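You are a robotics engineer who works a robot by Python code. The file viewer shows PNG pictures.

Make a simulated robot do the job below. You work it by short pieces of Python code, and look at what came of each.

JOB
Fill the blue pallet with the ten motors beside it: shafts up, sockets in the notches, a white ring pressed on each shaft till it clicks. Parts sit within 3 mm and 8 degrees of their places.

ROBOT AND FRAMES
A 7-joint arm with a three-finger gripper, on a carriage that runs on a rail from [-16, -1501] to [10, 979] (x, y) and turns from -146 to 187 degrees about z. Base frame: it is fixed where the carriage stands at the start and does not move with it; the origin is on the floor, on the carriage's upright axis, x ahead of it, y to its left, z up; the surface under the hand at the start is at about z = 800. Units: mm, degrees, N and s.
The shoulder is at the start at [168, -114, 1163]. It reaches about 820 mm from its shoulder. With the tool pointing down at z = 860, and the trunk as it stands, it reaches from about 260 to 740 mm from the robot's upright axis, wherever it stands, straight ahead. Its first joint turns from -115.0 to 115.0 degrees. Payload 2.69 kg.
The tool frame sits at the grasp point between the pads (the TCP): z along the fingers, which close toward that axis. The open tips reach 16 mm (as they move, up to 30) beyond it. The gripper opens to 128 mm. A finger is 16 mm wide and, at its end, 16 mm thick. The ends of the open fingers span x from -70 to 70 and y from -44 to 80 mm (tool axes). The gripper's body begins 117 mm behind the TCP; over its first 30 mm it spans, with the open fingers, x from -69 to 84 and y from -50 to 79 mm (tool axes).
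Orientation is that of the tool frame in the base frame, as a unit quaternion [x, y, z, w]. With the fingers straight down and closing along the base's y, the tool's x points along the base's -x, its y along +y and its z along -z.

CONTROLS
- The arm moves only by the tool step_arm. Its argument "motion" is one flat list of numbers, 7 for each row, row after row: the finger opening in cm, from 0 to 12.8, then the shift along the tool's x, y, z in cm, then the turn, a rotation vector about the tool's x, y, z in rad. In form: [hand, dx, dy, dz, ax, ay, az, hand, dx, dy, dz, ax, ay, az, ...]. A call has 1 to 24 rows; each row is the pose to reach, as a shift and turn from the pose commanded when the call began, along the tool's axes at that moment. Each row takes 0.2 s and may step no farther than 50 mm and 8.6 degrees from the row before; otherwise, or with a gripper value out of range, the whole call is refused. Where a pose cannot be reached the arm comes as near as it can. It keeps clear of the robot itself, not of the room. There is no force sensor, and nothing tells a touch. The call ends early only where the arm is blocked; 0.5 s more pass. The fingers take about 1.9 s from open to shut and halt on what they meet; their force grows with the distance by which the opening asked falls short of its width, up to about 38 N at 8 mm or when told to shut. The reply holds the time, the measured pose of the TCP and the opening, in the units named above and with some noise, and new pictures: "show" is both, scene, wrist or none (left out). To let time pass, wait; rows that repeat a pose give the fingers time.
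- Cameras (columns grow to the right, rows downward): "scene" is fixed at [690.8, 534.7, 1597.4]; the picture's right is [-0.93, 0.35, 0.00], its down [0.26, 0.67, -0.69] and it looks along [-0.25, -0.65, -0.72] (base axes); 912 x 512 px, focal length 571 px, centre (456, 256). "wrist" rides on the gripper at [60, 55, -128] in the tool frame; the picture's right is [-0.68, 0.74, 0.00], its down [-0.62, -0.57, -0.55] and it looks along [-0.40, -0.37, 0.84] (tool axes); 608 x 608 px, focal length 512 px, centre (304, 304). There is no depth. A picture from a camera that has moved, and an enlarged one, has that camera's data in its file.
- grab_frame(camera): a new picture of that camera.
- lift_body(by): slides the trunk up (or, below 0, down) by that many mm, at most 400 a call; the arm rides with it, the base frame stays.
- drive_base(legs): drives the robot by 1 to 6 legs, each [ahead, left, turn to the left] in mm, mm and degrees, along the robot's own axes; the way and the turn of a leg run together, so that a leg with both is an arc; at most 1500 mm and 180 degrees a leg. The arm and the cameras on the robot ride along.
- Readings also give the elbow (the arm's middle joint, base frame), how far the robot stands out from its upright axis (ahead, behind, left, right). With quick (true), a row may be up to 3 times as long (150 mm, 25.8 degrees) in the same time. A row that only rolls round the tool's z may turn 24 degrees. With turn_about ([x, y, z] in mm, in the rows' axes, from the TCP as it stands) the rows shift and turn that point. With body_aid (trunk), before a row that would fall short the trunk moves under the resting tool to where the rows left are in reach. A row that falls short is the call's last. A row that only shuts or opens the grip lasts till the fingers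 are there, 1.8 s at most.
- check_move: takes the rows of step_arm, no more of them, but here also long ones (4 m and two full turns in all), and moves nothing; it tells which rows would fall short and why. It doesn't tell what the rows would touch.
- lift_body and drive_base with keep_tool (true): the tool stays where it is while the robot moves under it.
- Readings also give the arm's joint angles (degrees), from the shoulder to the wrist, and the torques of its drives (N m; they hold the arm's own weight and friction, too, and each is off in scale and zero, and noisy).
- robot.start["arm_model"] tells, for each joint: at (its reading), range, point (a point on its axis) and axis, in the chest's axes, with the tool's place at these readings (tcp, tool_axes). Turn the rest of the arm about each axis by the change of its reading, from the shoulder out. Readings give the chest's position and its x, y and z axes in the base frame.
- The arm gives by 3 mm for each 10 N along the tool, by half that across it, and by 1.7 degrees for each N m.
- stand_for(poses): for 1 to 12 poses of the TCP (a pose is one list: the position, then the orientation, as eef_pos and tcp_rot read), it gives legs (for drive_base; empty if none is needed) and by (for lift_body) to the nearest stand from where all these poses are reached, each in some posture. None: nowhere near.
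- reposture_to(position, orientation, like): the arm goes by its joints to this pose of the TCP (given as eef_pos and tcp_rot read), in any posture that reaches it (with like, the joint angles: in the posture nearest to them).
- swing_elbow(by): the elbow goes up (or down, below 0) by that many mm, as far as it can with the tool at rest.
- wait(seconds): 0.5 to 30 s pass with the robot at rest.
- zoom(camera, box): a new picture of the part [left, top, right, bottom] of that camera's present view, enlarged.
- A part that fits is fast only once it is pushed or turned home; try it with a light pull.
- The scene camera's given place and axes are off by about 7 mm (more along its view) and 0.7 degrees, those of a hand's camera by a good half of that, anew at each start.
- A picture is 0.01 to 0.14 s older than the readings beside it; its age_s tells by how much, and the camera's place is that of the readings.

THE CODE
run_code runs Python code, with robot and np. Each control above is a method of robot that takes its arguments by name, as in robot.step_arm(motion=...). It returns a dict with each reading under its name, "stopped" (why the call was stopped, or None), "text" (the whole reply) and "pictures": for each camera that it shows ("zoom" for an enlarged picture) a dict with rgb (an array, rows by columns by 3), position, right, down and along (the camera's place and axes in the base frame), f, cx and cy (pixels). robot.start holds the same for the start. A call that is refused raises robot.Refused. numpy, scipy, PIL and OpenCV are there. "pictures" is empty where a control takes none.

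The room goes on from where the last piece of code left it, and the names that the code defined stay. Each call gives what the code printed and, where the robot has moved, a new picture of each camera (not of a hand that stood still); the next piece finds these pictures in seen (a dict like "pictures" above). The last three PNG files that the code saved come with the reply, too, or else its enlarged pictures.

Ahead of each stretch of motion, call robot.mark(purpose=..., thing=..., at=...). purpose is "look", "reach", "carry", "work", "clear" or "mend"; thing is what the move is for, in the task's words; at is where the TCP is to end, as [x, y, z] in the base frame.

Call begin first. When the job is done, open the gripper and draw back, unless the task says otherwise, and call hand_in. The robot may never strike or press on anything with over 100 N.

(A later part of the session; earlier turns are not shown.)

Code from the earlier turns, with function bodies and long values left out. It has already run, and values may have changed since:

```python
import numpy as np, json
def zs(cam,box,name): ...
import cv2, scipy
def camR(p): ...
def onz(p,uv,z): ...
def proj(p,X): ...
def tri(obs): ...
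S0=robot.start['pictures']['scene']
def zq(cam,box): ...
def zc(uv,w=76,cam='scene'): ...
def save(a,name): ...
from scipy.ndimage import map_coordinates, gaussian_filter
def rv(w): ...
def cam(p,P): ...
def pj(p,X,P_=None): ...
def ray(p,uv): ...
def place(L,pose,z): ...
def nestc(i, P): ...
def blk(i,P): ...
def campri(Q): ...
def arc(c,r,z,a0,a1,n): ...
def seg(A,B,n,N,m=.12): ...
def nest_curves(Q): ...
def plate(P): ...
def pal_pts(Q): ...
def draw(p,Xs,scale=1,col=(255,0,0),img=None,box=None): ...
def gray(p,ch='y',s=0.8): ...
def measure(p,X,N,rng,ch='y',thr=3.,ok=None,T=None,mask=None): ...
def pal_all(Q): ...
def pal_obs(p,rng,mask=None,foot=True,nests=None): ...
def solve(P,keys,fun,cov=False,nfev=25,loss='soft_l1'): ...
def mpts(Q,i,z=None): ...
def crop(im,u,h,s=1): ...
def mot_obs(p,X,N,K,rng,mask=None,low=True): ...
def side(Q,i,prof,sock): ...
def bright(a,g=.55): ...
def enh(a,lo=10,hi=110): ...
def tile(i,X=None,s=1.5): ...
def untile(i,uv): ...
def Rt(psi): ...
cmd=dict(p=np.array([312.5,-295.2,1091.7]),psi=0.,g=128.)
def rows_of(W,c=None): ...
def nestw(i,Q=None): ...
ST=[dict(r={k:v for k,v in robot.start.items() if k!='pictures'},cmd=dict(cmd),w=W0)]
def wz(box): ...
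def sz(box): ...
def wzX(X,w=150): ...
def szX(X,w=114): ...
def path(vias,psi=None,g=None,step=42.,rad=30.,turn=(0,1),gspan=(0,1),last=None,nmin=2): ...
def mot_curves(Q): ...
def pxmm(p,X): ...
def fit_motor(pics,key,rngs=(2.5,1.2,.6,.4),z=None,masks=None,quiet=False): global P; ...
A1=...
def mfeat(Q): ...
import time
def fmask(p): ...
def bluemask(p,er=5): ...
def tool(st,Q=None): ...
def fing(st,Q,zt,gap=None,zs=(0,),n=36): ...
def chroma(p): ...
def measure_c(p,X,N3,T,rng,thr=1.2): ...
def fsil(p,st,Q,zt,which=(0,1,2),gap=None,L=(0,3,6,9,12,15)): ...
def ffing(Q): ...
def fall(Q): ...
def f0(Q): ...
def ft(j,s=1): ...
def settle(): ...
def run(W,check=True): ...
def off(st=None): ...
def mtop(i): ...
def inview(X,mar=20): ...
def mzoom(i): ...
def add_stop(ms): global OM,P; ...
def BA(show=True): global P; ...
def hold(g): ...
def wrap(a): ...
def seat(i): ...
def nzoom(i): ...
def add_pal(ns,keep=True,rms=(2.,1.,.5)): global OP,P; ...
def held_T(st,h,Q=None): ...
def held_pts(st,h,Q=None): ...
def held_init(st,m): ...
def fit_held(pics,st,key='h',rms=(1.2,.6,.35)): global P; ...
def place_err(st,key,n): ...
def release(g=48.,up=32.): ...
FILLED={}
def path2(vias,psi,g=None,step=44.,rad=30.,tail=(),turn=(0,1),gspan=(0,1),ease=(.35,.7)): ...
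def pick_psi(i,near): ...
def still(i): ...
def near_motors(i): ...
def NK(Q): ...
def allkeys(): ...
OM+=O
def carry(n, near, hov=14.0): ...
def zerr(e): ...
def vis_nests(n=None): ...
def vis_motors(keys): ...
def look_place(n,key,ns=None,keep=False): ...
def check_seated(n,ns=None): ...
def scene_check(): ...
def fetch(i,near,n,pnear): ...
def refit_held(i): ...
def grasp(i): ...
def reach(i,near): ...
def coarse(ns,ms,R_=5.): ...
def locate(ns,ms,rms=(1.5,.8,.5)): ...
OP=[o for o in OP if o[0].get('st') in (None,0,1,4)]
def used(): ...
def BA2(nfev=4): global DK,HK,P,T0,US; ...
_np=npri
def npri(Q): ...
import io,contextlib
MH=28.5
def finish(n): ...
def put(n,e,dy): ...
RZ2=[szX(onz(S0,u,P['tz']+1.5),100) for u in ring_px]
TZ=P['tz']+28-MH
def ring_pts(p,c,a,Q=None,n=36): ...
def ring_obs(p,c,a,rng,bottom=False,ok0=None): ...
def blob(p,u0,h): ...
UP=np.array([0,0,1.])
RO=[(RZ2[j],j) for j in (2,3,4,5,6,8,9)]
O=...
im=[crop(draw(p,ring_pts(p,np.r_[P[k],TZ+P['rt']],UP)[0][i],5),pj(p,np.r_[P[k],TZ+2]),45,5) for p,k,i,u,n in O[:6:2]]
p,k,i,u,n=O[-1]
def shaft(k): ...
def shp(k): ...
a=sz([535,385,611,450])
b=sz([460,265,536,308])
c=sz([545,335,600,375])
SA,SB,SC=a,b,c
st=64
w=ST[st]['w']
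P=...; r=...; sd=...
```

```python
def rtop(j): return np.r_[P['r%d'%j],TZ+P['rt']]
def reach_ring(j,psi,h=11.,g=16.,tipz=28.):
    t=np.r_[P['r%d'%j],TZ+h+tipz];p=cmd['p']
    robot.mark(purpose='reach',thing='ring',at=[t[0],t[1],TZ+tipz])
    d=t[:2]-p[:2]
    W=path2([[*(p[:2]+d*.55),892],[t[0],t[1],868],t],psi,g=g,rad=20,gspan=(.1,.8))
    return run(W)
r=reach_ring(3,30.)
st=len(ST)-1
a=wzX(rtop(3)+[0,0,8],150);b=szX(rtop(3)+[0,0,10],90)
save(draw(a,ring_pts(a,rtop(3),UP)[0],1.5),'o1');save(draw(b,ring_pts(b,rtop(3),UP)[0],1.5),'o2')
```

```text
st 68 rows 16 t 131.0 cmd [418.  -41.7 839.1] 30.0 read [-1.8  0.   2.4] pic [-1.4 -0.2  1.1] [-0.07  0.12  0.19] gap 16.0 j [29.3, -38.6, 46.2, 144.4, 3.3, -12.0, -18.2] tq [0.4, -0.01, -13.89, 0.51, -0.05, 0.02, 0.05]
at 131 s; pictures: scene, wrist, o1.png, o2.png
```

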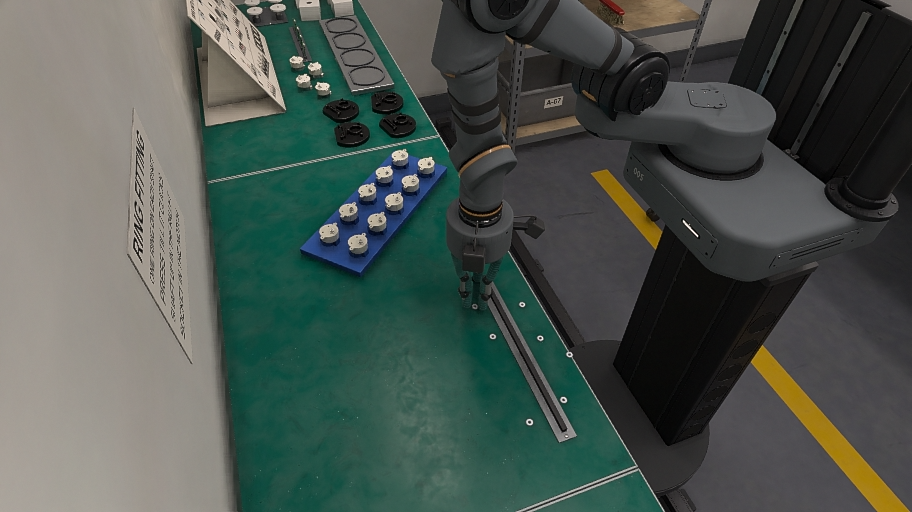

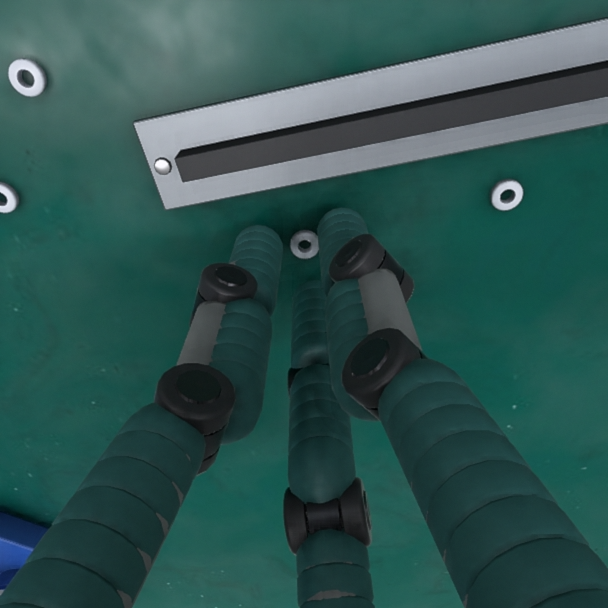

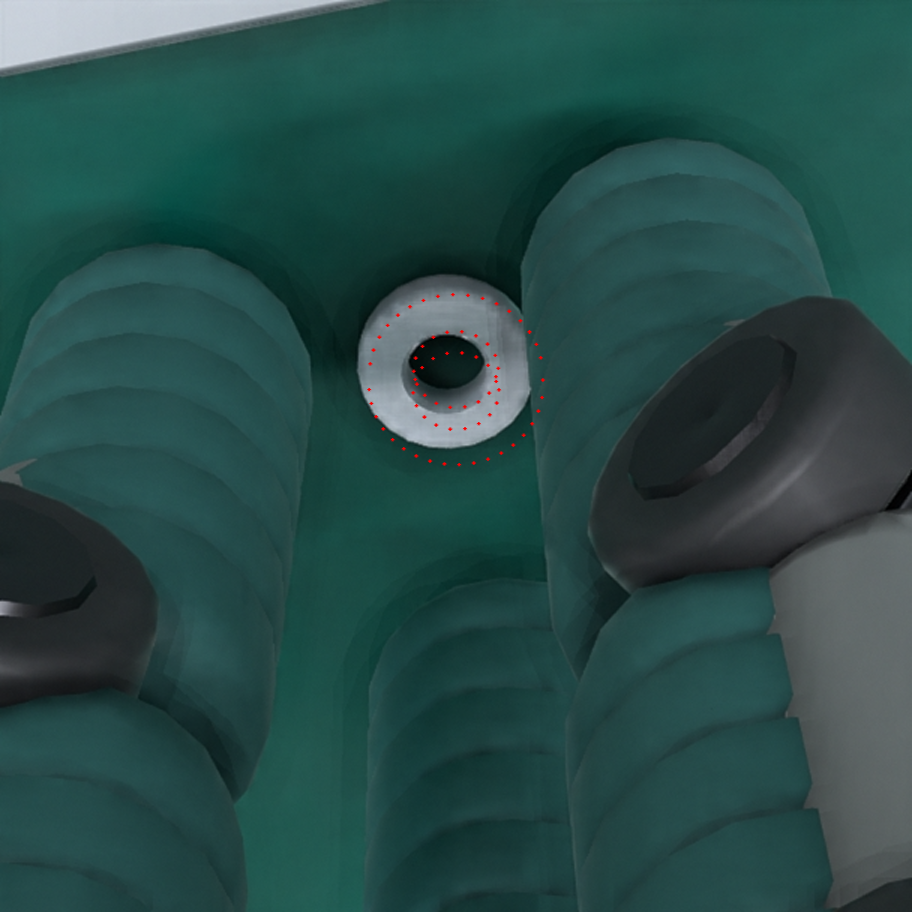

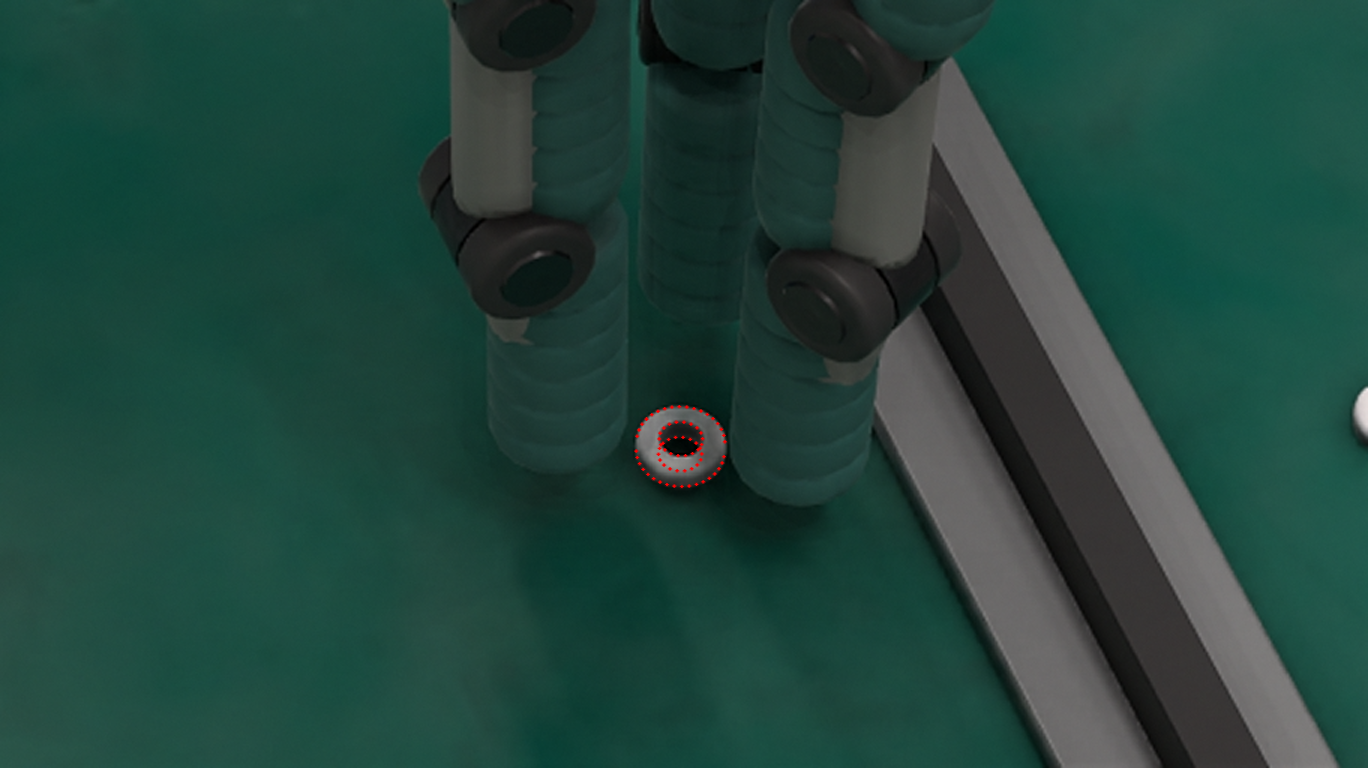

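```python
PM={k:szX(mtop(k),100) for k in FILLED.values()}
def locate_r(js,zs=None):
    """stop pose from rings lying on the table"""
    st=len(ST)-1;w=ST[-1]['w'];P['n%d'%st]=np.zeros(6);g=gray(w,'r',.8);best=(-1e9,0,0)
    XN=[ring_pts(w,rtop(j),UP) for j in js];X=np.vstack([x[0][x[3]<2] for x in XN]);N=np.vstack([x[1][x[3]<2] for x in XN])
    for dx in np.arange(-5,5.1,.5):
        for dy in np.arange(-5,5.1,.5):
            a=pj(w,X-[dx,dy,0]-.6*N);b=pj(w,X-[dx,dy,0]+.6*N)
            d=map_coordinates(g,a.T[::-1],order=1,mode='nearest')-map_coordinates(g,b.T[::-1],order=1,mode='nearest');s=np.clip(d,-40,40).sum()
            if s>best[0]: best=(s,dx,dy)
    P['n%d'%st][:2]=best[1:]
    pics=[(wzX(rtop(j),102),j) for j in js]
    for rm in (.8,.5,.3):
        E=[]
        for p,j in pics:
            s=pxmm(p,rtop(j));p['sg']=s*.12;i,u,n=ring_obs(p,rtop(j),UP,rm*s);E.append((p,ring_pts(p,rtop(j),UP)[0][i],u,n))
        def f(Q,E=E): return np.concatenate([Q['n%d'%st]/[1.5,1.5,1,1.5,1.5,1.5]]+[((pj(p,X,Q)-u)*n).sum(1)/p['sg'] for p,X,u,n in E])
        Q,r=solve(P,['n%d'%st],f);P.update(Q)
    print('  stop',st,js,[len(e[1]) for e in E],best[1:],P['n%d'%st].round(2),np.median(abs(r.fun)).round(2))
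    return f
st=len(ST)-1
f0=locate_r([3,5,2])
P['ft3']=28.;P['g3']=16.
FW=wzX(rtop(3)+[0,0,12],170);FS=b
for rng in (14,8,4,3):
    OF2=[(p,wh)+measure_c(p,*fsil(p,st,P,P['ft3'],wh,P['g3'],L=(0,3,6,9)),rng if p['cam']=='w' else rng*.7+1) for p,wh in ((FW,(0,2)),(FS,(0,1)))]
    def f(Q): return np.concatenate([f0(Q),[(Q['g3']-16)/.3]]+[((pj(p,fsil(p,st,Q,Q['ft3'],wh,Q['g3'],L=(0,3,6,9))[0][i],Q)-u)*n).sum(1)/1. for p,wh,i,u,n in OF2])
    P,r,sd=solve(P,['n%d'%st,'ft3','g3'],f,cov=True)
    print(P['ft3'],P['g3'],sd['ft3'],P['n%d'%st],[len(o[2]) for o in OF2],np.median(abs(r.fun)))
R,o=tool(st);print('ring-tool',rtop(3)-o,'off',off())
save(draw(FW,np.vstack([fsil(FW,st,P,P['ft3'],(0,1,2),P['g3'])[0],ring_pts(FW,rtop(3),UP)[0]]),1.5,img=cv2.resize(enh(FW['rgb'],10,150),None,fx=1.5,fy=1.5)),'o1')
save(draw(FS,np.vstack([fsil(FS,st,P,P['ft3'],(0,1,2),P['g3'])[0]]),1.5,img=cv2.resize(enh(FS['rgb'],10,120),None,fx=1.5,fy=1.5)),'o2')
```

```text
stop 68 [3, 5, 2] [53, 54, 54] (np.float64(1.0), np.float64(0.5)) [ 1.35  0.49  0.08 -0.64  0.86  0.59] 0.51
28.799092609725804 16.386504984418693 0.0584186049203725 [1.103 0.437 0.045 0.59  0.338 0.559] [45, 46] 0.5057296089940708
28.826916233052778 16.349140622447802 0.05797245712634024 [1.142 0.424 0.051 0.379 0.337 0.511] [45, 45] 0.4826708712633318
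28.82850513266346 16.34973981609292 0.057848991180712926 [1.131 0.426 0.049 0.438 0.333 0.52 ] [45, 46] 0.48525737755648723
28.829147969203266 16.349197702772905 0.0578252747676969 [1.133 0.427 0.05  0.429 0.337 0.521] [45, 46] 0.4852716109864226
ring-tool [  0.182  -0.211 -37.434] off [-0.182  0.211  1.228]
at 131 s; pictures: o1.png, o2.png
```

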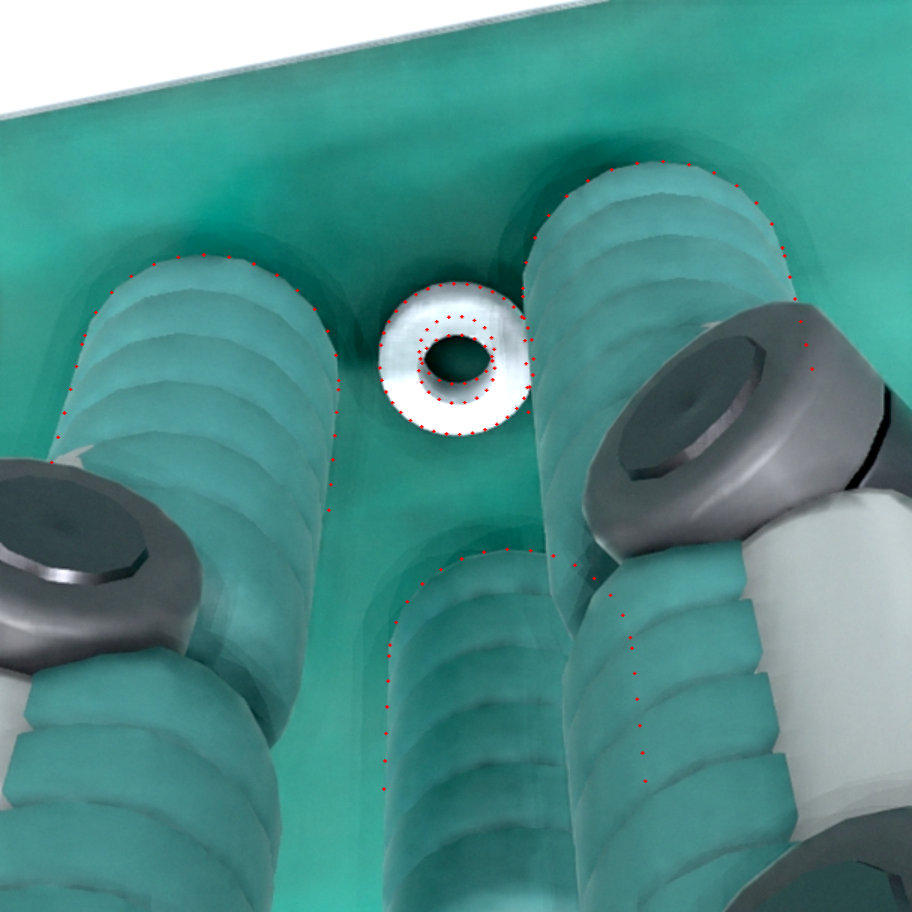

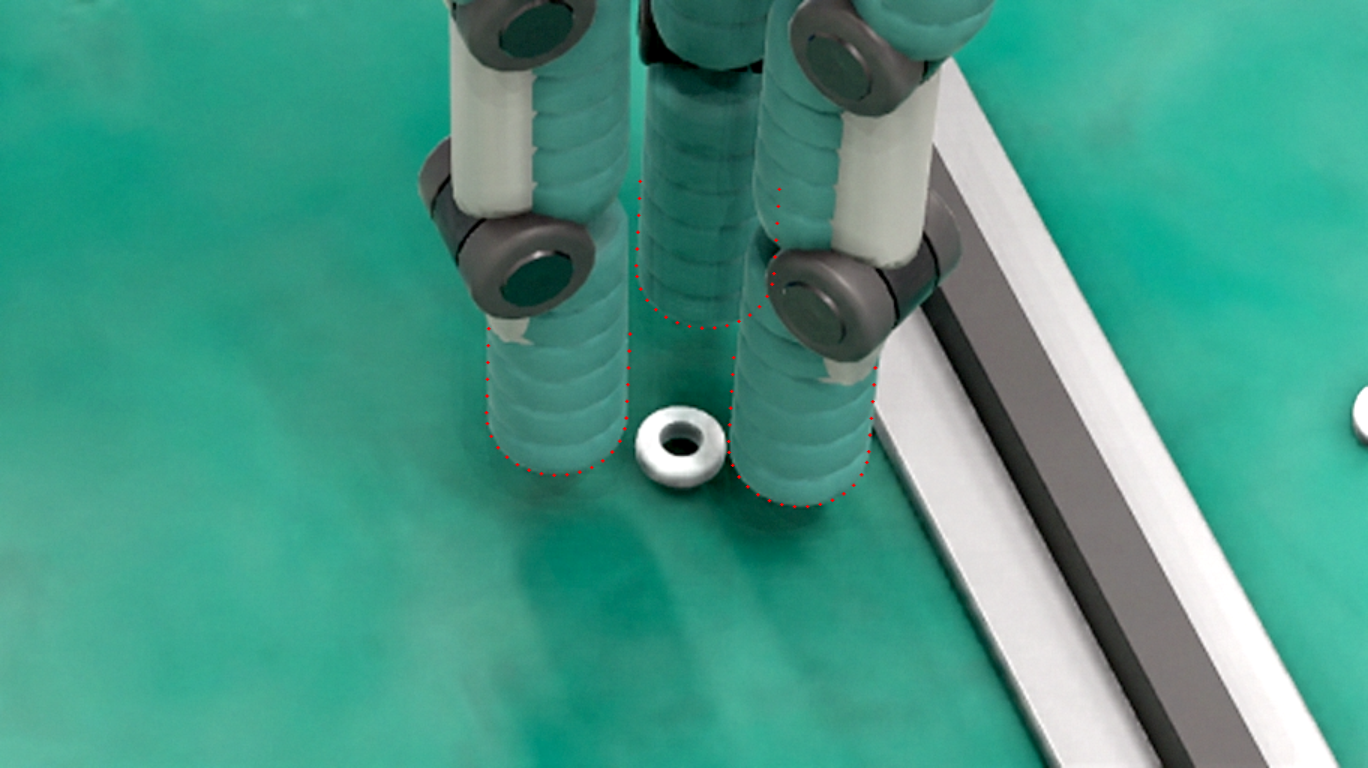

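```python
def tipz(g): return 30.1-70+np.sqrt(70**2-(g/2-21.5)**2)
print(tipz(16),tipz(10),tipz(50),tipz(128))
def vis_rings(js):
    w=ST[-1]['w'];out=[]
    for j in js:
        if not inview(rtop(j),22): continue
        U=pj(w,arc(rtop(j),3.8,rtop(j)[2],0,340,18)[0]).astype(int)
        if (w['rgb'][U[:,1],U[:,0],0]>85).sum()>11: out.append(j)
    return out
LEFT=[2,3,4,5,6,7,8,9]
def look_ring(j,wh=(0,1),g=None):
    st=len(ST)-1;g=cmd['g']+.3 if g is None else g
    js=[j]+[k for k in vis_rings(LEFT) if k!=j]
    f0=locate_r(js)
    FS=szX(rtop(j)+[0,0,6],90);zt=tipz(g)
    for rng in (6,4,3):
        i,u,n=measure_c(FS,*fsil(FS,st,P,zt,wh,g,L=(0,3,6,9)),rng)
        def f(Q): return np.concatenate([f0(Q),((pj(FS,fsil(FS,st,Q,zt,wh,g,L=(0,3,6,9))[0][i],Q)-u)*n).sum(1)/1.5])
        Q,r=solve(P,['n%d'%st],f);P.update(Q)
    R,o=tool(st);d=rtop(j)-o
    print('  ring-tool',d[:2].round(2),'tips above table',round(o[2]-zt-TZ,2),'off',off().round(2),len(i),np.median(abs(r.fun)).round(2))
    a=wzX(rtop(j),130)
    save(np.hstack([draw(a,ring_pts(a,rtop(j),UP)[0]),crop(draw(FS,fsil(FS,st,P,zt,(0,1,2),g)[0],1.52,img=cv2.resize(enh(FS['rgb'],10,140),None,fx=1.52,fy=1.52)),(456,256),200,1.52)[:608,:608]]),'o1')
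    return d,o[2]-zt-TZ
d=rtop(3)-tool(st)[1];p=cmd['p'];t=np.array([p[0]+d[0]*.7,p[1]+d[1]*.7,TZ+tipz(16)+.7-.5*off()[2]])
r=run([(t[0],t[1],p[2]+f*(t[2]-p[2]),cmd['psi'],16.) for f in (.4,.8,1)])
d,h=look_ring(3)
```

```text
28.785879189248213 28.127567941239825 30.01244524403362 15.72148865321747
st 69 rows 3 t 132.1 cmd [418.1 -41.9 828.9] 30.0 read [-1.5 -0.   0.4] pic [-0.6  1.7 -0.3] [-0.08  0.08  0.22] gap 16.0 j [32.5, -43.5, 48.4, 142.4, 3.4, -12.3, -16.5] tq [0.0, 0.28, -13.97, 0.6, -0.11, 0.07, 0.05] 
  stop 69 [3, 5] [54, 54] (np.float64(0.5), np.float64(-1.5)) [ 0.41 -1.24  0.41 -0.3   0.14 -0.77] 0.51
  ring-tool [ 0.14 -0.34] tips above table 0.28 off [-0.27  0.48  0.22] 46 0.42
at 132 s; pictures: scene, wrist, o1.png
```

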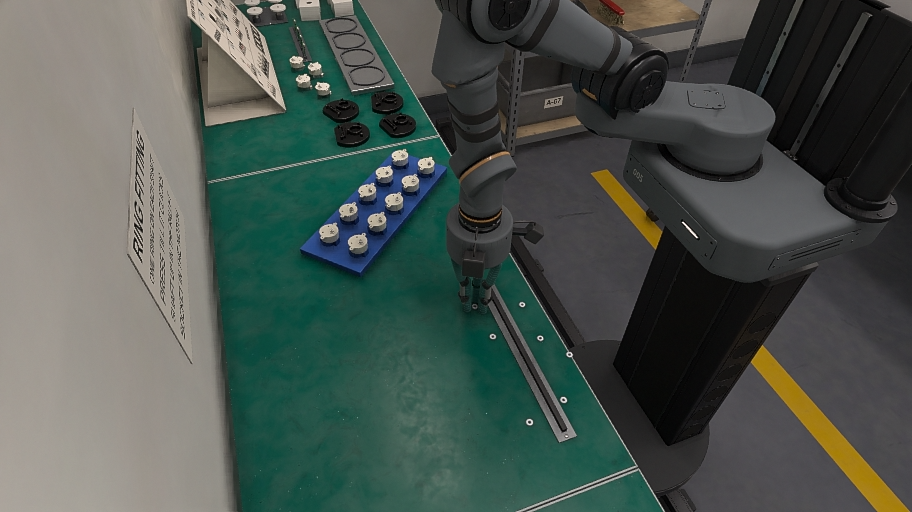

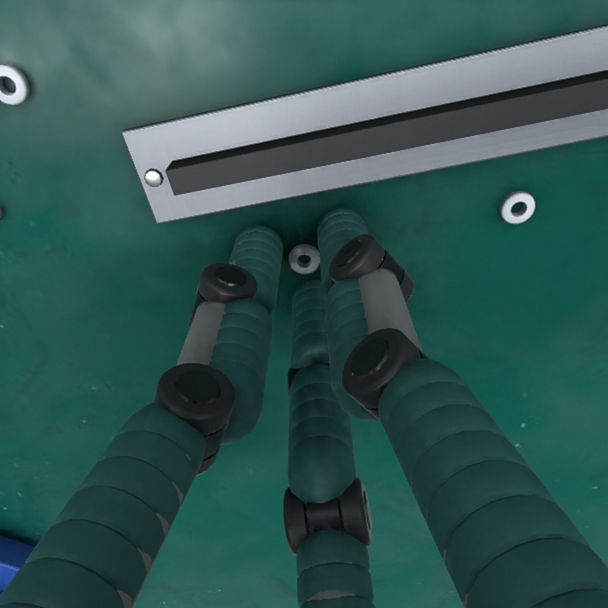

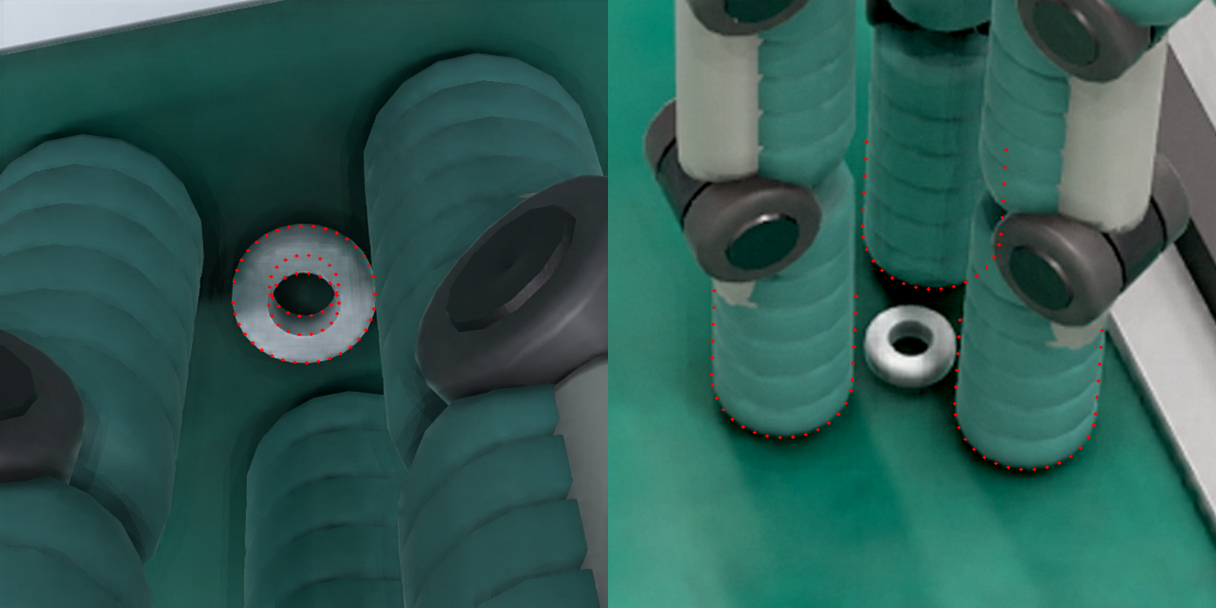

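```python
GR=3.
t=cmd['p']+[d[0]*.7,d[1]*.7,-(h+.65+.5)]
r=run([(*t,cmd['psi'],12.8),(*t,cmd['psi'],GR)])
d,h=look_ring(3,g=r['finger_gap']+.3)
a=wzX(rtop(3),102);b=szX(rtop(3),60)
save(np.hstack([enh(a['rgb'],5,170),crop(cv2.resize(enh(b['rgb'],5,170),None,fx=2.03,fy=2.03,interpolation=cv2.INTER_CUBIC),(456,256),150,2.03)[:608,:608]]),'o2')
```

```text
st 70 rows 2 t 132.9 cmd [418.2 -42.1 827.5] 30.0 read [-0.6  0.   1.1] pic [ 0.3  1.1 -0.1] [-0.08  0.12  0.29] gap 9.7 j [32.6, -43.3, 48.7, 142.0, 3.3, -12.2, -16.6] tq [0.13, -0.19, -14.26, 0.68, 0.01, 0.06, 0.01] 
  stop 70 [3, 5] [26, 54] (np.float64(0.0), np.float64(-1.0)) [  0.71  -0.88  -2.37  -0.13   0.31 -14.23] 0.29
  ring-tool [-1.06  0.11] tips above table -2.83 off [ 0.84  0.27 -2.15] 33 0.38
at 133 s; pictures: scene, wrist, o1.png, o2.png
```

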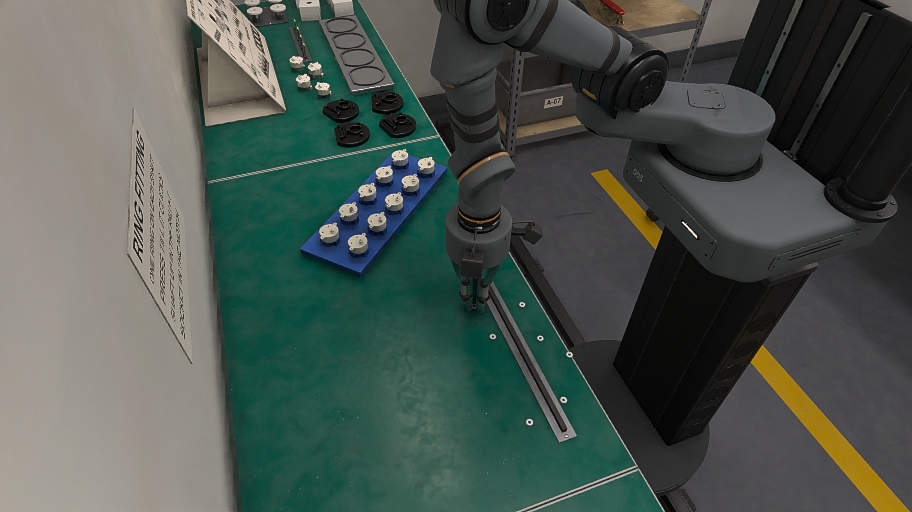

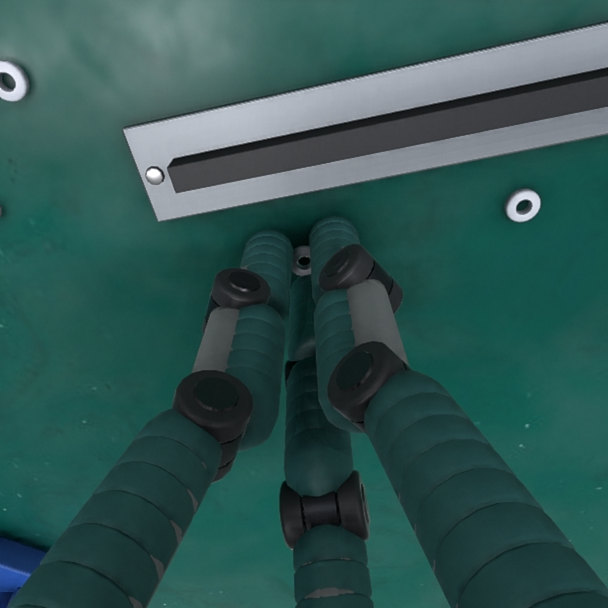

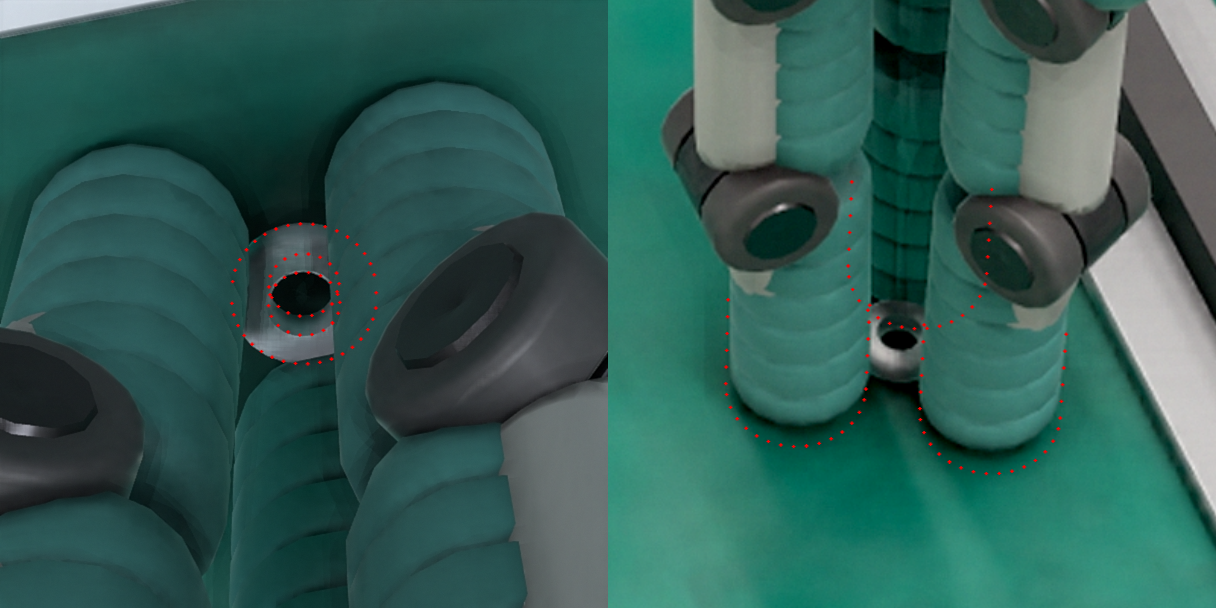

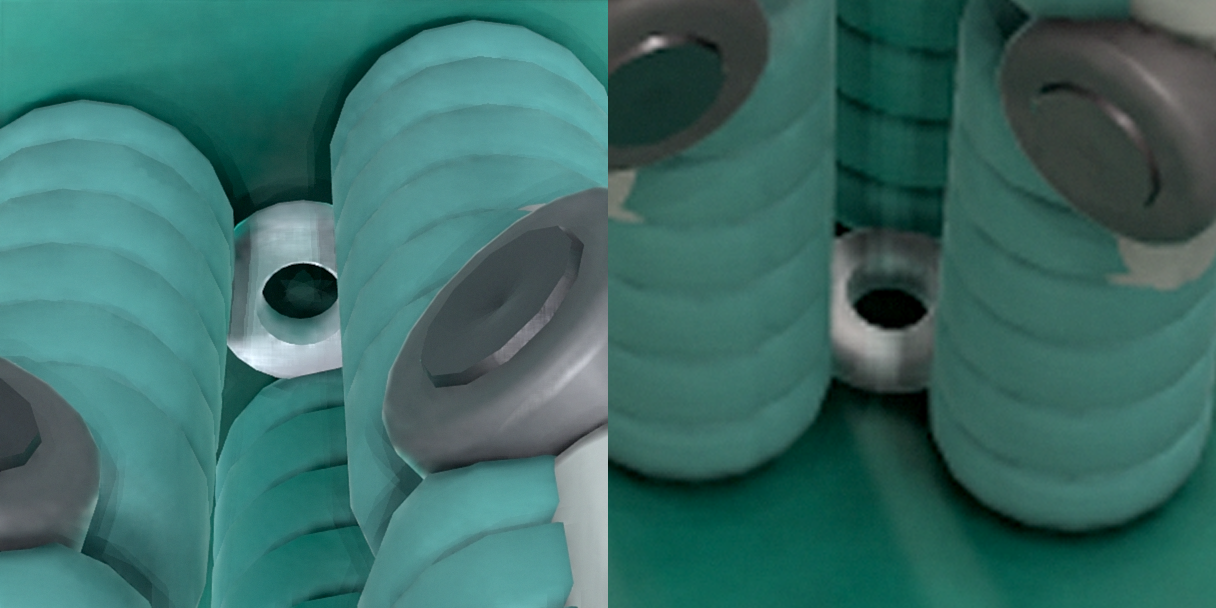

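```python
def occl(p,st,X,g,mar=.4):
    """True where a finger hides X"""
    R,o=tool(st);x=(X-o)@R;c=R.T@(cam(p,P)[1]-o);v=c-x;out=np.zeros(len(X),bool);zt=tipz(g)
    for a in np.radians([90,210,330]):
        e=np.array([np.cos(a),np.sin(a)])
        for ctr,rad,z0,z1 in ((e*(g/2+7.8),7.95+mar,zt-80,zt-1),(e*(g/2+15),12.5,zt-50,zt-27),(e*(g/2+15),13,zt-92,zt-62)):
            t0=np.clip((z1-x[:,2])/v[:,2],0,1);t1=np.clip((z0-x[:,2])/v[:,2],0,1)
            t=np.clip(((ctr-x[:,:2])*v[:,:2]).sum(1)/(v[:,:2]**2).sum(1),t0,t1)
            out|=(t1>0)&(np.linalg.norm(x[:,:2]+t[:,None]*v[:,:2]-ctr,axis=1)<rad)
    return out
def mot_obs2(p,k,rng,st,g):
    X,N,K=mpts(P,k,mtop(k)[2]);a=mot_obs(p,X,N,K,rng,low=False)
    if st is None: return a
    keep=~occl(p,st,X[a[0]],g);return tuple(x[keep] for x in a)
# joint fit of the seated motors: scene zooms + wrist pictures after each release
REL={8:[20],15:[20,21],20:[25,21,20],27:[22,21],33:[26,20,25,22,21],40:[23,22],46:[27,21,25,26,23,22],53:[28,25,22,26,27,23,21],60:[24,23],67:[29,26,23,27,28,24,22,25]}
OM=[o for o in OM if not(o[1]>=20 and o[0].get('st') in REL)]
for k,p in PM.items(): p['sg']=.6;OM.append((p,k)+mot_obs2(p,k,3,None,0))
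for s,ks in REL.items():
    w=ST[s]['w'];w['sg']=.35
    for k in ks: OM.append((w,k)+mot_obs2(w,k,2,s,48.))
for s,ns in {33:[7],40:[8,9],46:[8],53:[4,9],60:[9]}.items():
    w=ST[s]['w'];OP.append((w,)+pal_obs(w,2,bluemask(w,2),foot=False,nests=ns))
npri=_np
t0=time.time()
buf=io.StringIO()
with contextlib.redirect_stdout(buf): BA2(4)
print('\n'.join(buf.getvalue().split('\n')[:20]),time.time()-t0)
for n in range(10):
    k=20+n;m=P['m%d'%k];can=m[:2]+P['co']*np.array([np.cos(m[2]),np.sin(m[2])])
    print(n,shaft(k).round(2),(can-nestw(n)[:2]).round(2),wrap(np.degrees(m[2]-P['pal'][2])).round(2),(mtop(k)[2]-P['pz']).round(2))
```

```text
s_w [ 0.004 -0.008  0.006] [0. 0. 0.]
s_t [ 8.995  2.258 16.484] [0.459 0.277 0.699]
w_w [-0.006 -0.001  0.002] [0.001 0.    0.   ]
w_t [-0.581 -1.507  2.301] [0.08  0.166 0.195]
tz 800.5671 0.2764
pz 815.7509 0.2739
pal [ 503.915 -342.851   -0.824] [0.16  0.159 0.   ]
pu 65.8293 0.0377
pv 63.8383 0.0426
R 17.434 0.0116
sh 8.5545 0.0166
ey 20.4408 0.0134
sx 7.9621 0.0107
rin 13.0086 0.0159
c0 [ 0.062  0.044 -0.057] [0.343 0.343 0.34 ]
dzm 0.8221 0.0622
fd 7.8104 0.0278
fr 7.9321 0.0122
ft1 30.1141 0.0643
rho 2.8738 0.3094 16.828431606292725
0 [ 421.26 -446.44  852.9 ] [0.48 0.4 ] -0.04 28.59
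1 [ 468.97 -401.71  852.89] [-0.08  0.46] 0.22 28.58
2 [ 516.94 -357.64  852.97] [-0.45 -0.2 ] 0.12 28.67
3 [ 566.32 -312.28  853.15] [0.59 0.43] -0.04 28.85
4 [ 614.05 -267.31  853.22] [0.01 0.7 ] -0.01 28.92
5 [ 377.1  -400.46  852.91] [-0.27 -0.43] 0.24 28.61
6 [ 426.68 -355.42  853.04] [ 0.93 -0.17] -0.17 28.74
7 [ 474.5  -310.83  853.14] [ 0.43 -0.28] -0.16 28.84
8 [ 521.99 -265.51  853.13] [-0.36  0.36] 0.06 28.82
9 [ 570.62 -220.93  853.17] [-0.09  0.19] -0.24 28.86
at 133 s; pictures: none, as the robot has not moved
```

```python
def q_T(st,q,Q=None):
    R,o=tool(st,Q);a=R@rv([q[3],q[4],0])@[0,0,-1.];return o+R@q[:3],a
def q_obs(p,st,rng,g):
    c,a=q_T(st,P['q']);X=ring_pts(p,c,a,n=72)[0];ok=~occl(p,st,X,g)
    X,N,T,K=ring_pts(p,c,a,n=72);V=cam(p,P)[1]-X;V/=np.linalg.norm(V,axis=1)[:,None];f=(V*N).sum(1)
    return X,N,T,K,f,ok
def carry_ring(n,h=6.5):
    s=shaft(20+n);psi=np.degrees(np.arctan2(*(S0['position'][:2]-s[:2])[::-1]))-30
    t=s+[0,0,h+P['rt']+P['q'][2]];p=cmd['p']
    robot.mark(purpose='carry',thing='ring',at=list(s+[0,0,P['rt']+P['q'][2]-3]))
    return run(path2([[p[0],p[1],880],[t[0],t[1],908],t],psi,rad=22))
P['q']=np.array([0,0,28.13-P['rt'],0,0]);LEFT.remove(3)
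r=carry_ring(9)
st=len(ST)-1;c,a_=q_T(st,P['q'])
a=wzX(c,130);b=szX(c-[0,0,5],70)
save(np.hstack([enh(a['rgb'],5,220),crop(cv2.resize(enh(b['rgb'],5,200),None,fx=1.52,fy=1.52,interpolation=cv2.INTER_CUBIC),(456,256),200,1.52)[:608,:608]]),'o2')
```

```text
st 71 rows 11 t 135.6 cmd [ 570.6 -220.9  887.8] 51.0 read [ 1.1 -0.5  1.3] pic [2.3 0.5 1.4] [ 0.38  0.2  -0.09] gap 9.7 j [43.7, -27.7, 51.2, 91.3, -11.0, 43.8, -78.4] tq [0.54, -0.36, -20.59, -3.64, 0.01, -0.02, 0.06]
at 136 s; pictures: scene, wrist, o2.png
```

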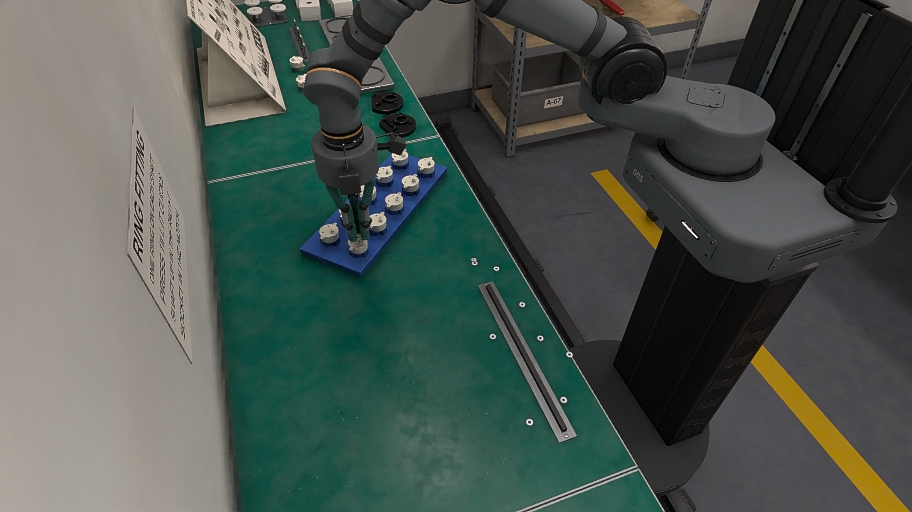

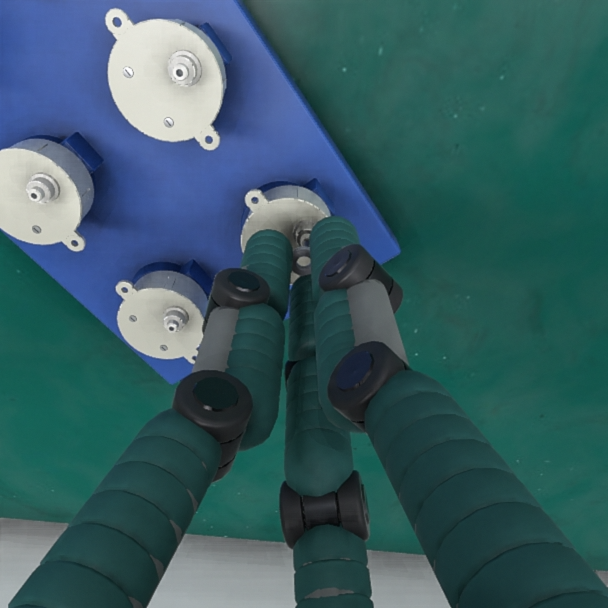

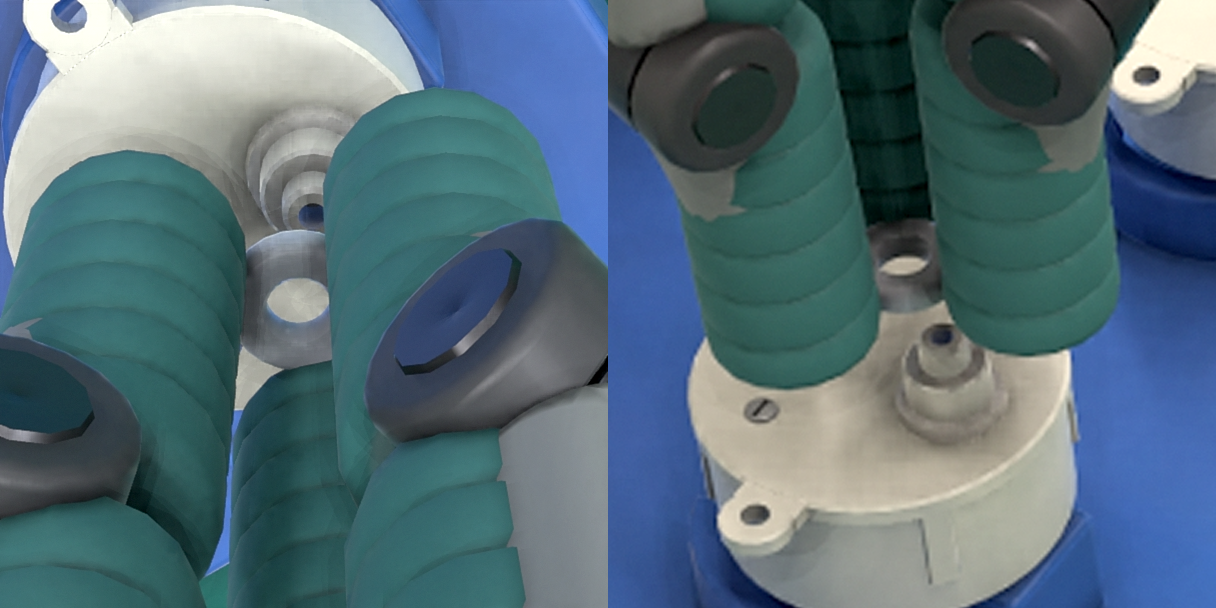

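```python
def colimg(p):
    if 'col' not in p: p['col']=gaussian_filter(p['rgb'].astype(np.float32),(.8,.8,0))
    return p['col']
def measure_abs(p,X,N3,T,rng,ok,thr=5.):
    u=pj(p,X);t=pj(p,X+.1*T)-u;t/=np.linalg.norm(t,axis=1)[:,None]+1e-12;n=np.stack([t[:,1],-t[:,0]],-1)
    H,W=p['rgb'].shape[:2];idx=np.where(ok&(u[:,0]>rng+4)&(u[:,0]<W-rng-5)&(u[:,1]>rng+4)&(u[:,1]<H-rng-5))[0]
    if len(idx)==0: return idx,u[idx],n[idx]
    s=np.arange(-rng-.75,rng+.76,.25);c=colimg(p);pr=0
    for dt in (-1,0,1):
        q=u[idx,None]+s[None,:,None]*n[idx,None]+dt*t[idx,None]
        pr=pr+np.stack([map_coordinates(c[...,k],[q[...,1],q[...,0]],order=1) for k in range(3)],-1)/3
    d=np.linalg.norm(pr[:,6:]-pr[:,:-6],axis=-1)/1.5;sc=s[3:-3];j=d.argmax(1);m=d.max(1);good=(j>0)&(j<len(sc)-1)&(m>thr)
    w=np.clip(d-0.6*m[:,None],0,None)*(abs(sc[None]-sc[j][:,None])<2.1);off=(w*sc).sum(1)/(w.sum(1)+1e-9)
    return idx[good],(u[idx]+off[:,None]*n[idx])[good],n[idx][good]
def q_meas(p,st,rng,g,hole=True):
    X,N,T,K,f,ok=q_obs(p,st,rng,g)
    ok=ok&((K==0)|(hole&(((K==1)&(f<-.2))|((K==2)&(f>.25)))))
    return measure_abs(p,X,N,T,rng,ok)
def locate_m(ms,g,rms=(1.5,.8,.45)):
    st=len(ST)-1;P['n%d'%st]=c0=coarse([],ms)
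    pm=[(mzoom(i),i) for i in ms]
    for rm in rms:
        E=[]
        for p,i in pm:
            s=pxmm(p,mtop(i));p['sg']=max(.7,s*.15);X,N,K=mpts(P,i,mtop(i)[2]);a=mot_obs2(p,i,max(2,rm*s),st,g)
            k=K[a[0]]!=3 if rm>1 else np.ones(len(a[0]),bool)
            if i in RINGED: k&=a[0]<len(K)-12
            a=tuple(x[k] for x in a)
            E.append((p,X[a[0]],a[1],a[2]))
        def f(Q,E=E): return np.concatenate([Q['n%d'%st]/[1.5,1.5,1,1.5,1.5,1.5]]+[((pj(p,X,Q)-u)*n).sum(1)/p['sg'] for p,X,u,n in E])
        Q,r=solve(P,['n%d'%st],f);P.update(Q)
    print('  stop',st,ms,[len(e[1]) for e in E],P['n%d'%st].round(2),np.median(abs(r.fun)).round(2))
    return f
RINGED=set()
def look_shaft(n,g=None,hole=True,show=True):
    st=len(ST)-1;k=20+n;g=ST[st]['r']['finger_gap']+.3 if g is None else g
    ms=[j for j in vis_motors(FILLED.values()) if j!=k][:4]
    f0=locate_m(ms,g)
    c,a=q_T(st,P['q']);A=wzX(c,102);B=szX(shaft(k),80);Mw=mzoom(k);q0=P['q'].copy();m0=P['m%d'%k].copy()
    for rm in (.9,.5,.3):
        OQ=[(p,pxmm(p,c)*.1)+q_meas(p,st,max(2,rm*pxmm(p,c)),g,hole) for p in (A,B)]
        OT=[(p,pxmm(p,c)*.1)+mot_obs2(p,k,max(2,rm*pxmm(p,c)),st,g) for p in (Mw,B)]
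        if c[2]-P['rt']-shaft(k)[2]<5: OT=[o[:2]+tuple(x[o[2]<len(mot_curves(P)[0])-12] for x in o[2:]) for o in OT]
        def f(Q):
            c,a=q_T(st,Q['q'],Q);H=mpts(Q,k,mtop(k)[2])[0]
            return np.concatenate([f0(Q),(Q['q']-q0)/[.5,.5,.7,.05,.05],(Q['m%d'%k]-m0)/[.1,.1,.005]]+[((pj(p,ring_pts(p,c,a,Q,72)[0][i],Q)-u)*n_).sum(1)/s for p,s,i,u,n_ in OQ]+[((pj(p,H[i],Q)-u)*n_).sum(1)/s for p,s,i,u,n_ in OT])
        Q,r=solve(P,['n%d'%st,'q','m%d'%k],f);P.update(Q)
    c,a=q_T(st,P['q']);e=shaft(k)-(c-a*P['rt'])
    print('  q',P['q'][:3].round(2),np.degrees(P['q'][3:]).round(1),[len(o[2]) for o in OQ+OT],'med',np.median(abs(r.fun)).round(2),'motor moved',(P['m%d'%k]-m0)[:2].round(2),'SHAFT-RING',e.round(2),'off',off().round(2))
    H=mpts(P,k,mtop(k)[2])[0]
    ia=draw(A,ring_pts(A,c,a,P,72)[0][OQ[0][2]],img=enh(A['rgb'],5,220));ia=draw(A,H,col=(255,255,0),img=ia)
    ib=draw(B,ring_pts(B,c,a,P,72)[0][OQ[1][2]],2.5,img=cv2.resize(enh(B['rgb'],5,200),None,fx=2.5,fy=2.5,interpolation=cv2.INTER_CUBIC));ib=draw(B,H[OT[1][2]],2.5,col=(255,255,0),img=ib)
    save(np.hstack([ia,crop(ib,pj(B,shaft(k)),122,2.5)[:608,:608]]),'o1')
    return e
e=look_shaft(9)
```

```text
stop 71 [23, 28, 24] [58, 78, 54] [-0.84 -0.82 -0.45  2.74  2.47 -1.4 ] 0.42
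  q [-0.07 -0.46 25.25] [3.2 0.9] [41, 45, 33, 42] med 0.41 motor moved [0.02 0.05] SHAFT-RING [-2.35  0.84 -7.85] off [ 1.91 -0.59  1.25]
at 136 s; pictures: o1.png
```

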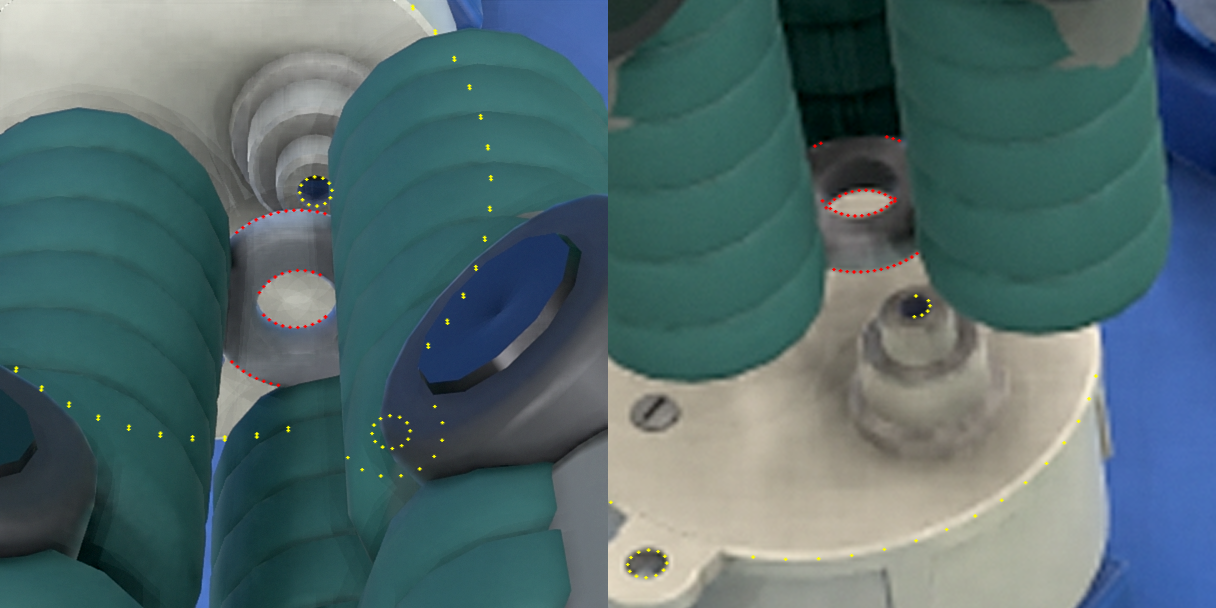

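```python
def approach(e,h,k=.8):
    p=cmd['p'].copy();dz=e[2]+h
    if dz<-2: dz+=.4*off()[2]
    t=p+[k*e[0],k*e[1],dz]
    W=[(t[0],t[1],p[2]+dz*.55,cmd['psi'],GR),(*t,cmd['psi'],GR)] if dz<-2 else [(*t,cmd['psi'],GR)]
    return run(W)
approach(e,2.);e=look_shaft(9)
```

```text
st 72 rows 2 t 136.4 cmd [ 568.7 -220.3  882.5] 51.0 read [ 0.2 -2.   0.4] pic [ 0.6 -0.3 -0.2] [ 0.25  0.22 -0.22] gap 9.7 j [44.0, -28.1, 51.6, 92.4, -10.5, 42.1, -77.9] tq [0.94, -0.44, -20.86, -3.61, 0.03, -0.03, 0.05] 
  stop 72 [23, 28, 24] [55, 80, 46] [-0.52 -0.56  0.02  3.27 -0.24 -0.93] 0.36
  q [-0.04 -0.55 25.31] [1.3 2.7] [40, 39, 24, 35] med 0.46 motor moved [0.03 0.01] SHAFT-RING [ 1.05  0.36 -1.39] off [ 0.49 -0.71  0.21]
at 136 s; pictures: scene, wrist, o1.png
```

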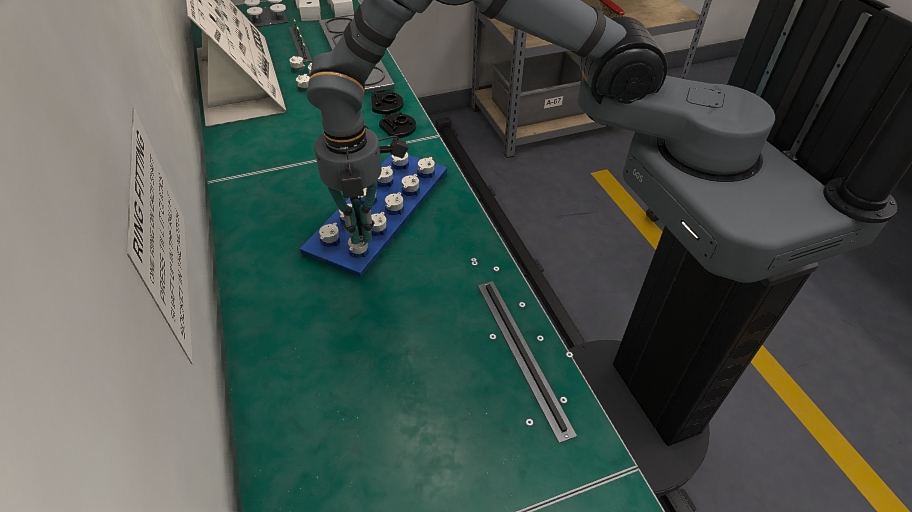

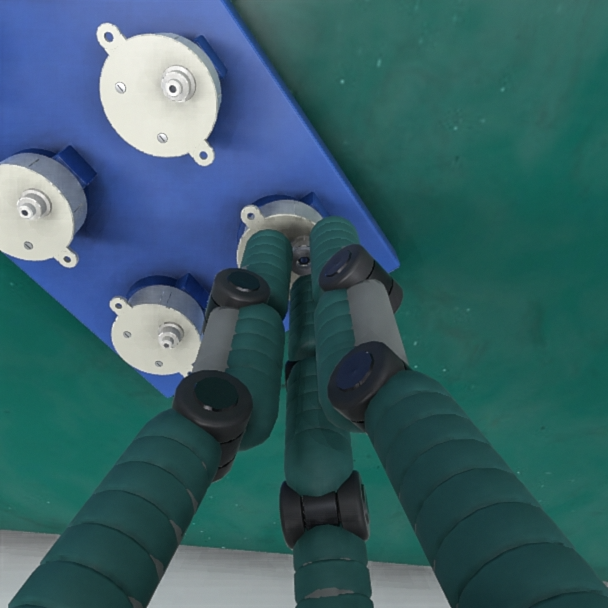

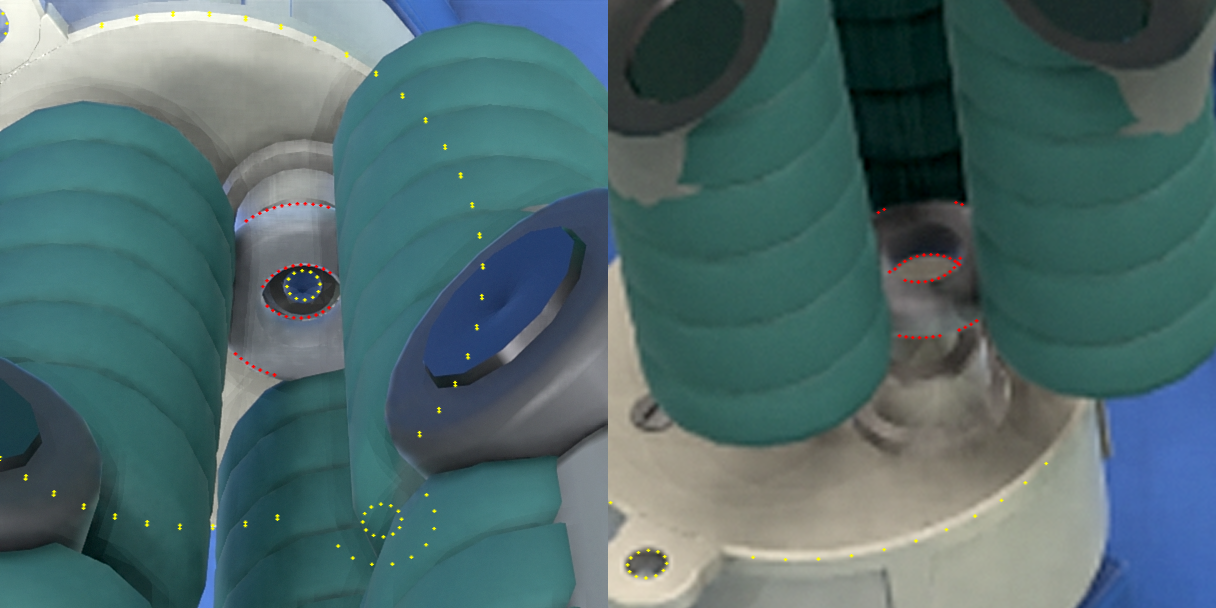

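```python
r=run([(*(cmd['p']+[e[0]*.95+.1,e[1]*.95,0]),cmd['psi'],GR)]);e=look_shaft(9)
```

```text
st 73 rows 1 t 136.8 cmd [ 569.8 -219.9  882.5] 51.0 read [-0.  -0.6  0.2] pic [ 0.3  0.  -0.2] [ 0.42  0.23 -0.19] gap 9.7 j [43.8, -28.0, 51.7, 92.1, -10.6, 42.3, -77.8] tq [-0.1, 0.17, -19.99, -3.9, -0.1, 0.09, 0.05] 
  stop 73 [23, 28, 24] [55, 79, 54] [-0.45 -0.01  0.42  3.33  1.55 -0.12] 0.36
  q [-0.12 -0.41 25.25] [3.7 1.9] [41, 40, 25, 32] med 0.45 motor moved [ 0.   -0.01] SHAFT-RING [ 0.02 -0.69 -1.75] off [ 0.36 -0.11  0.5 ]
at 137 s; pictures: scene, wrist, o1.png
```

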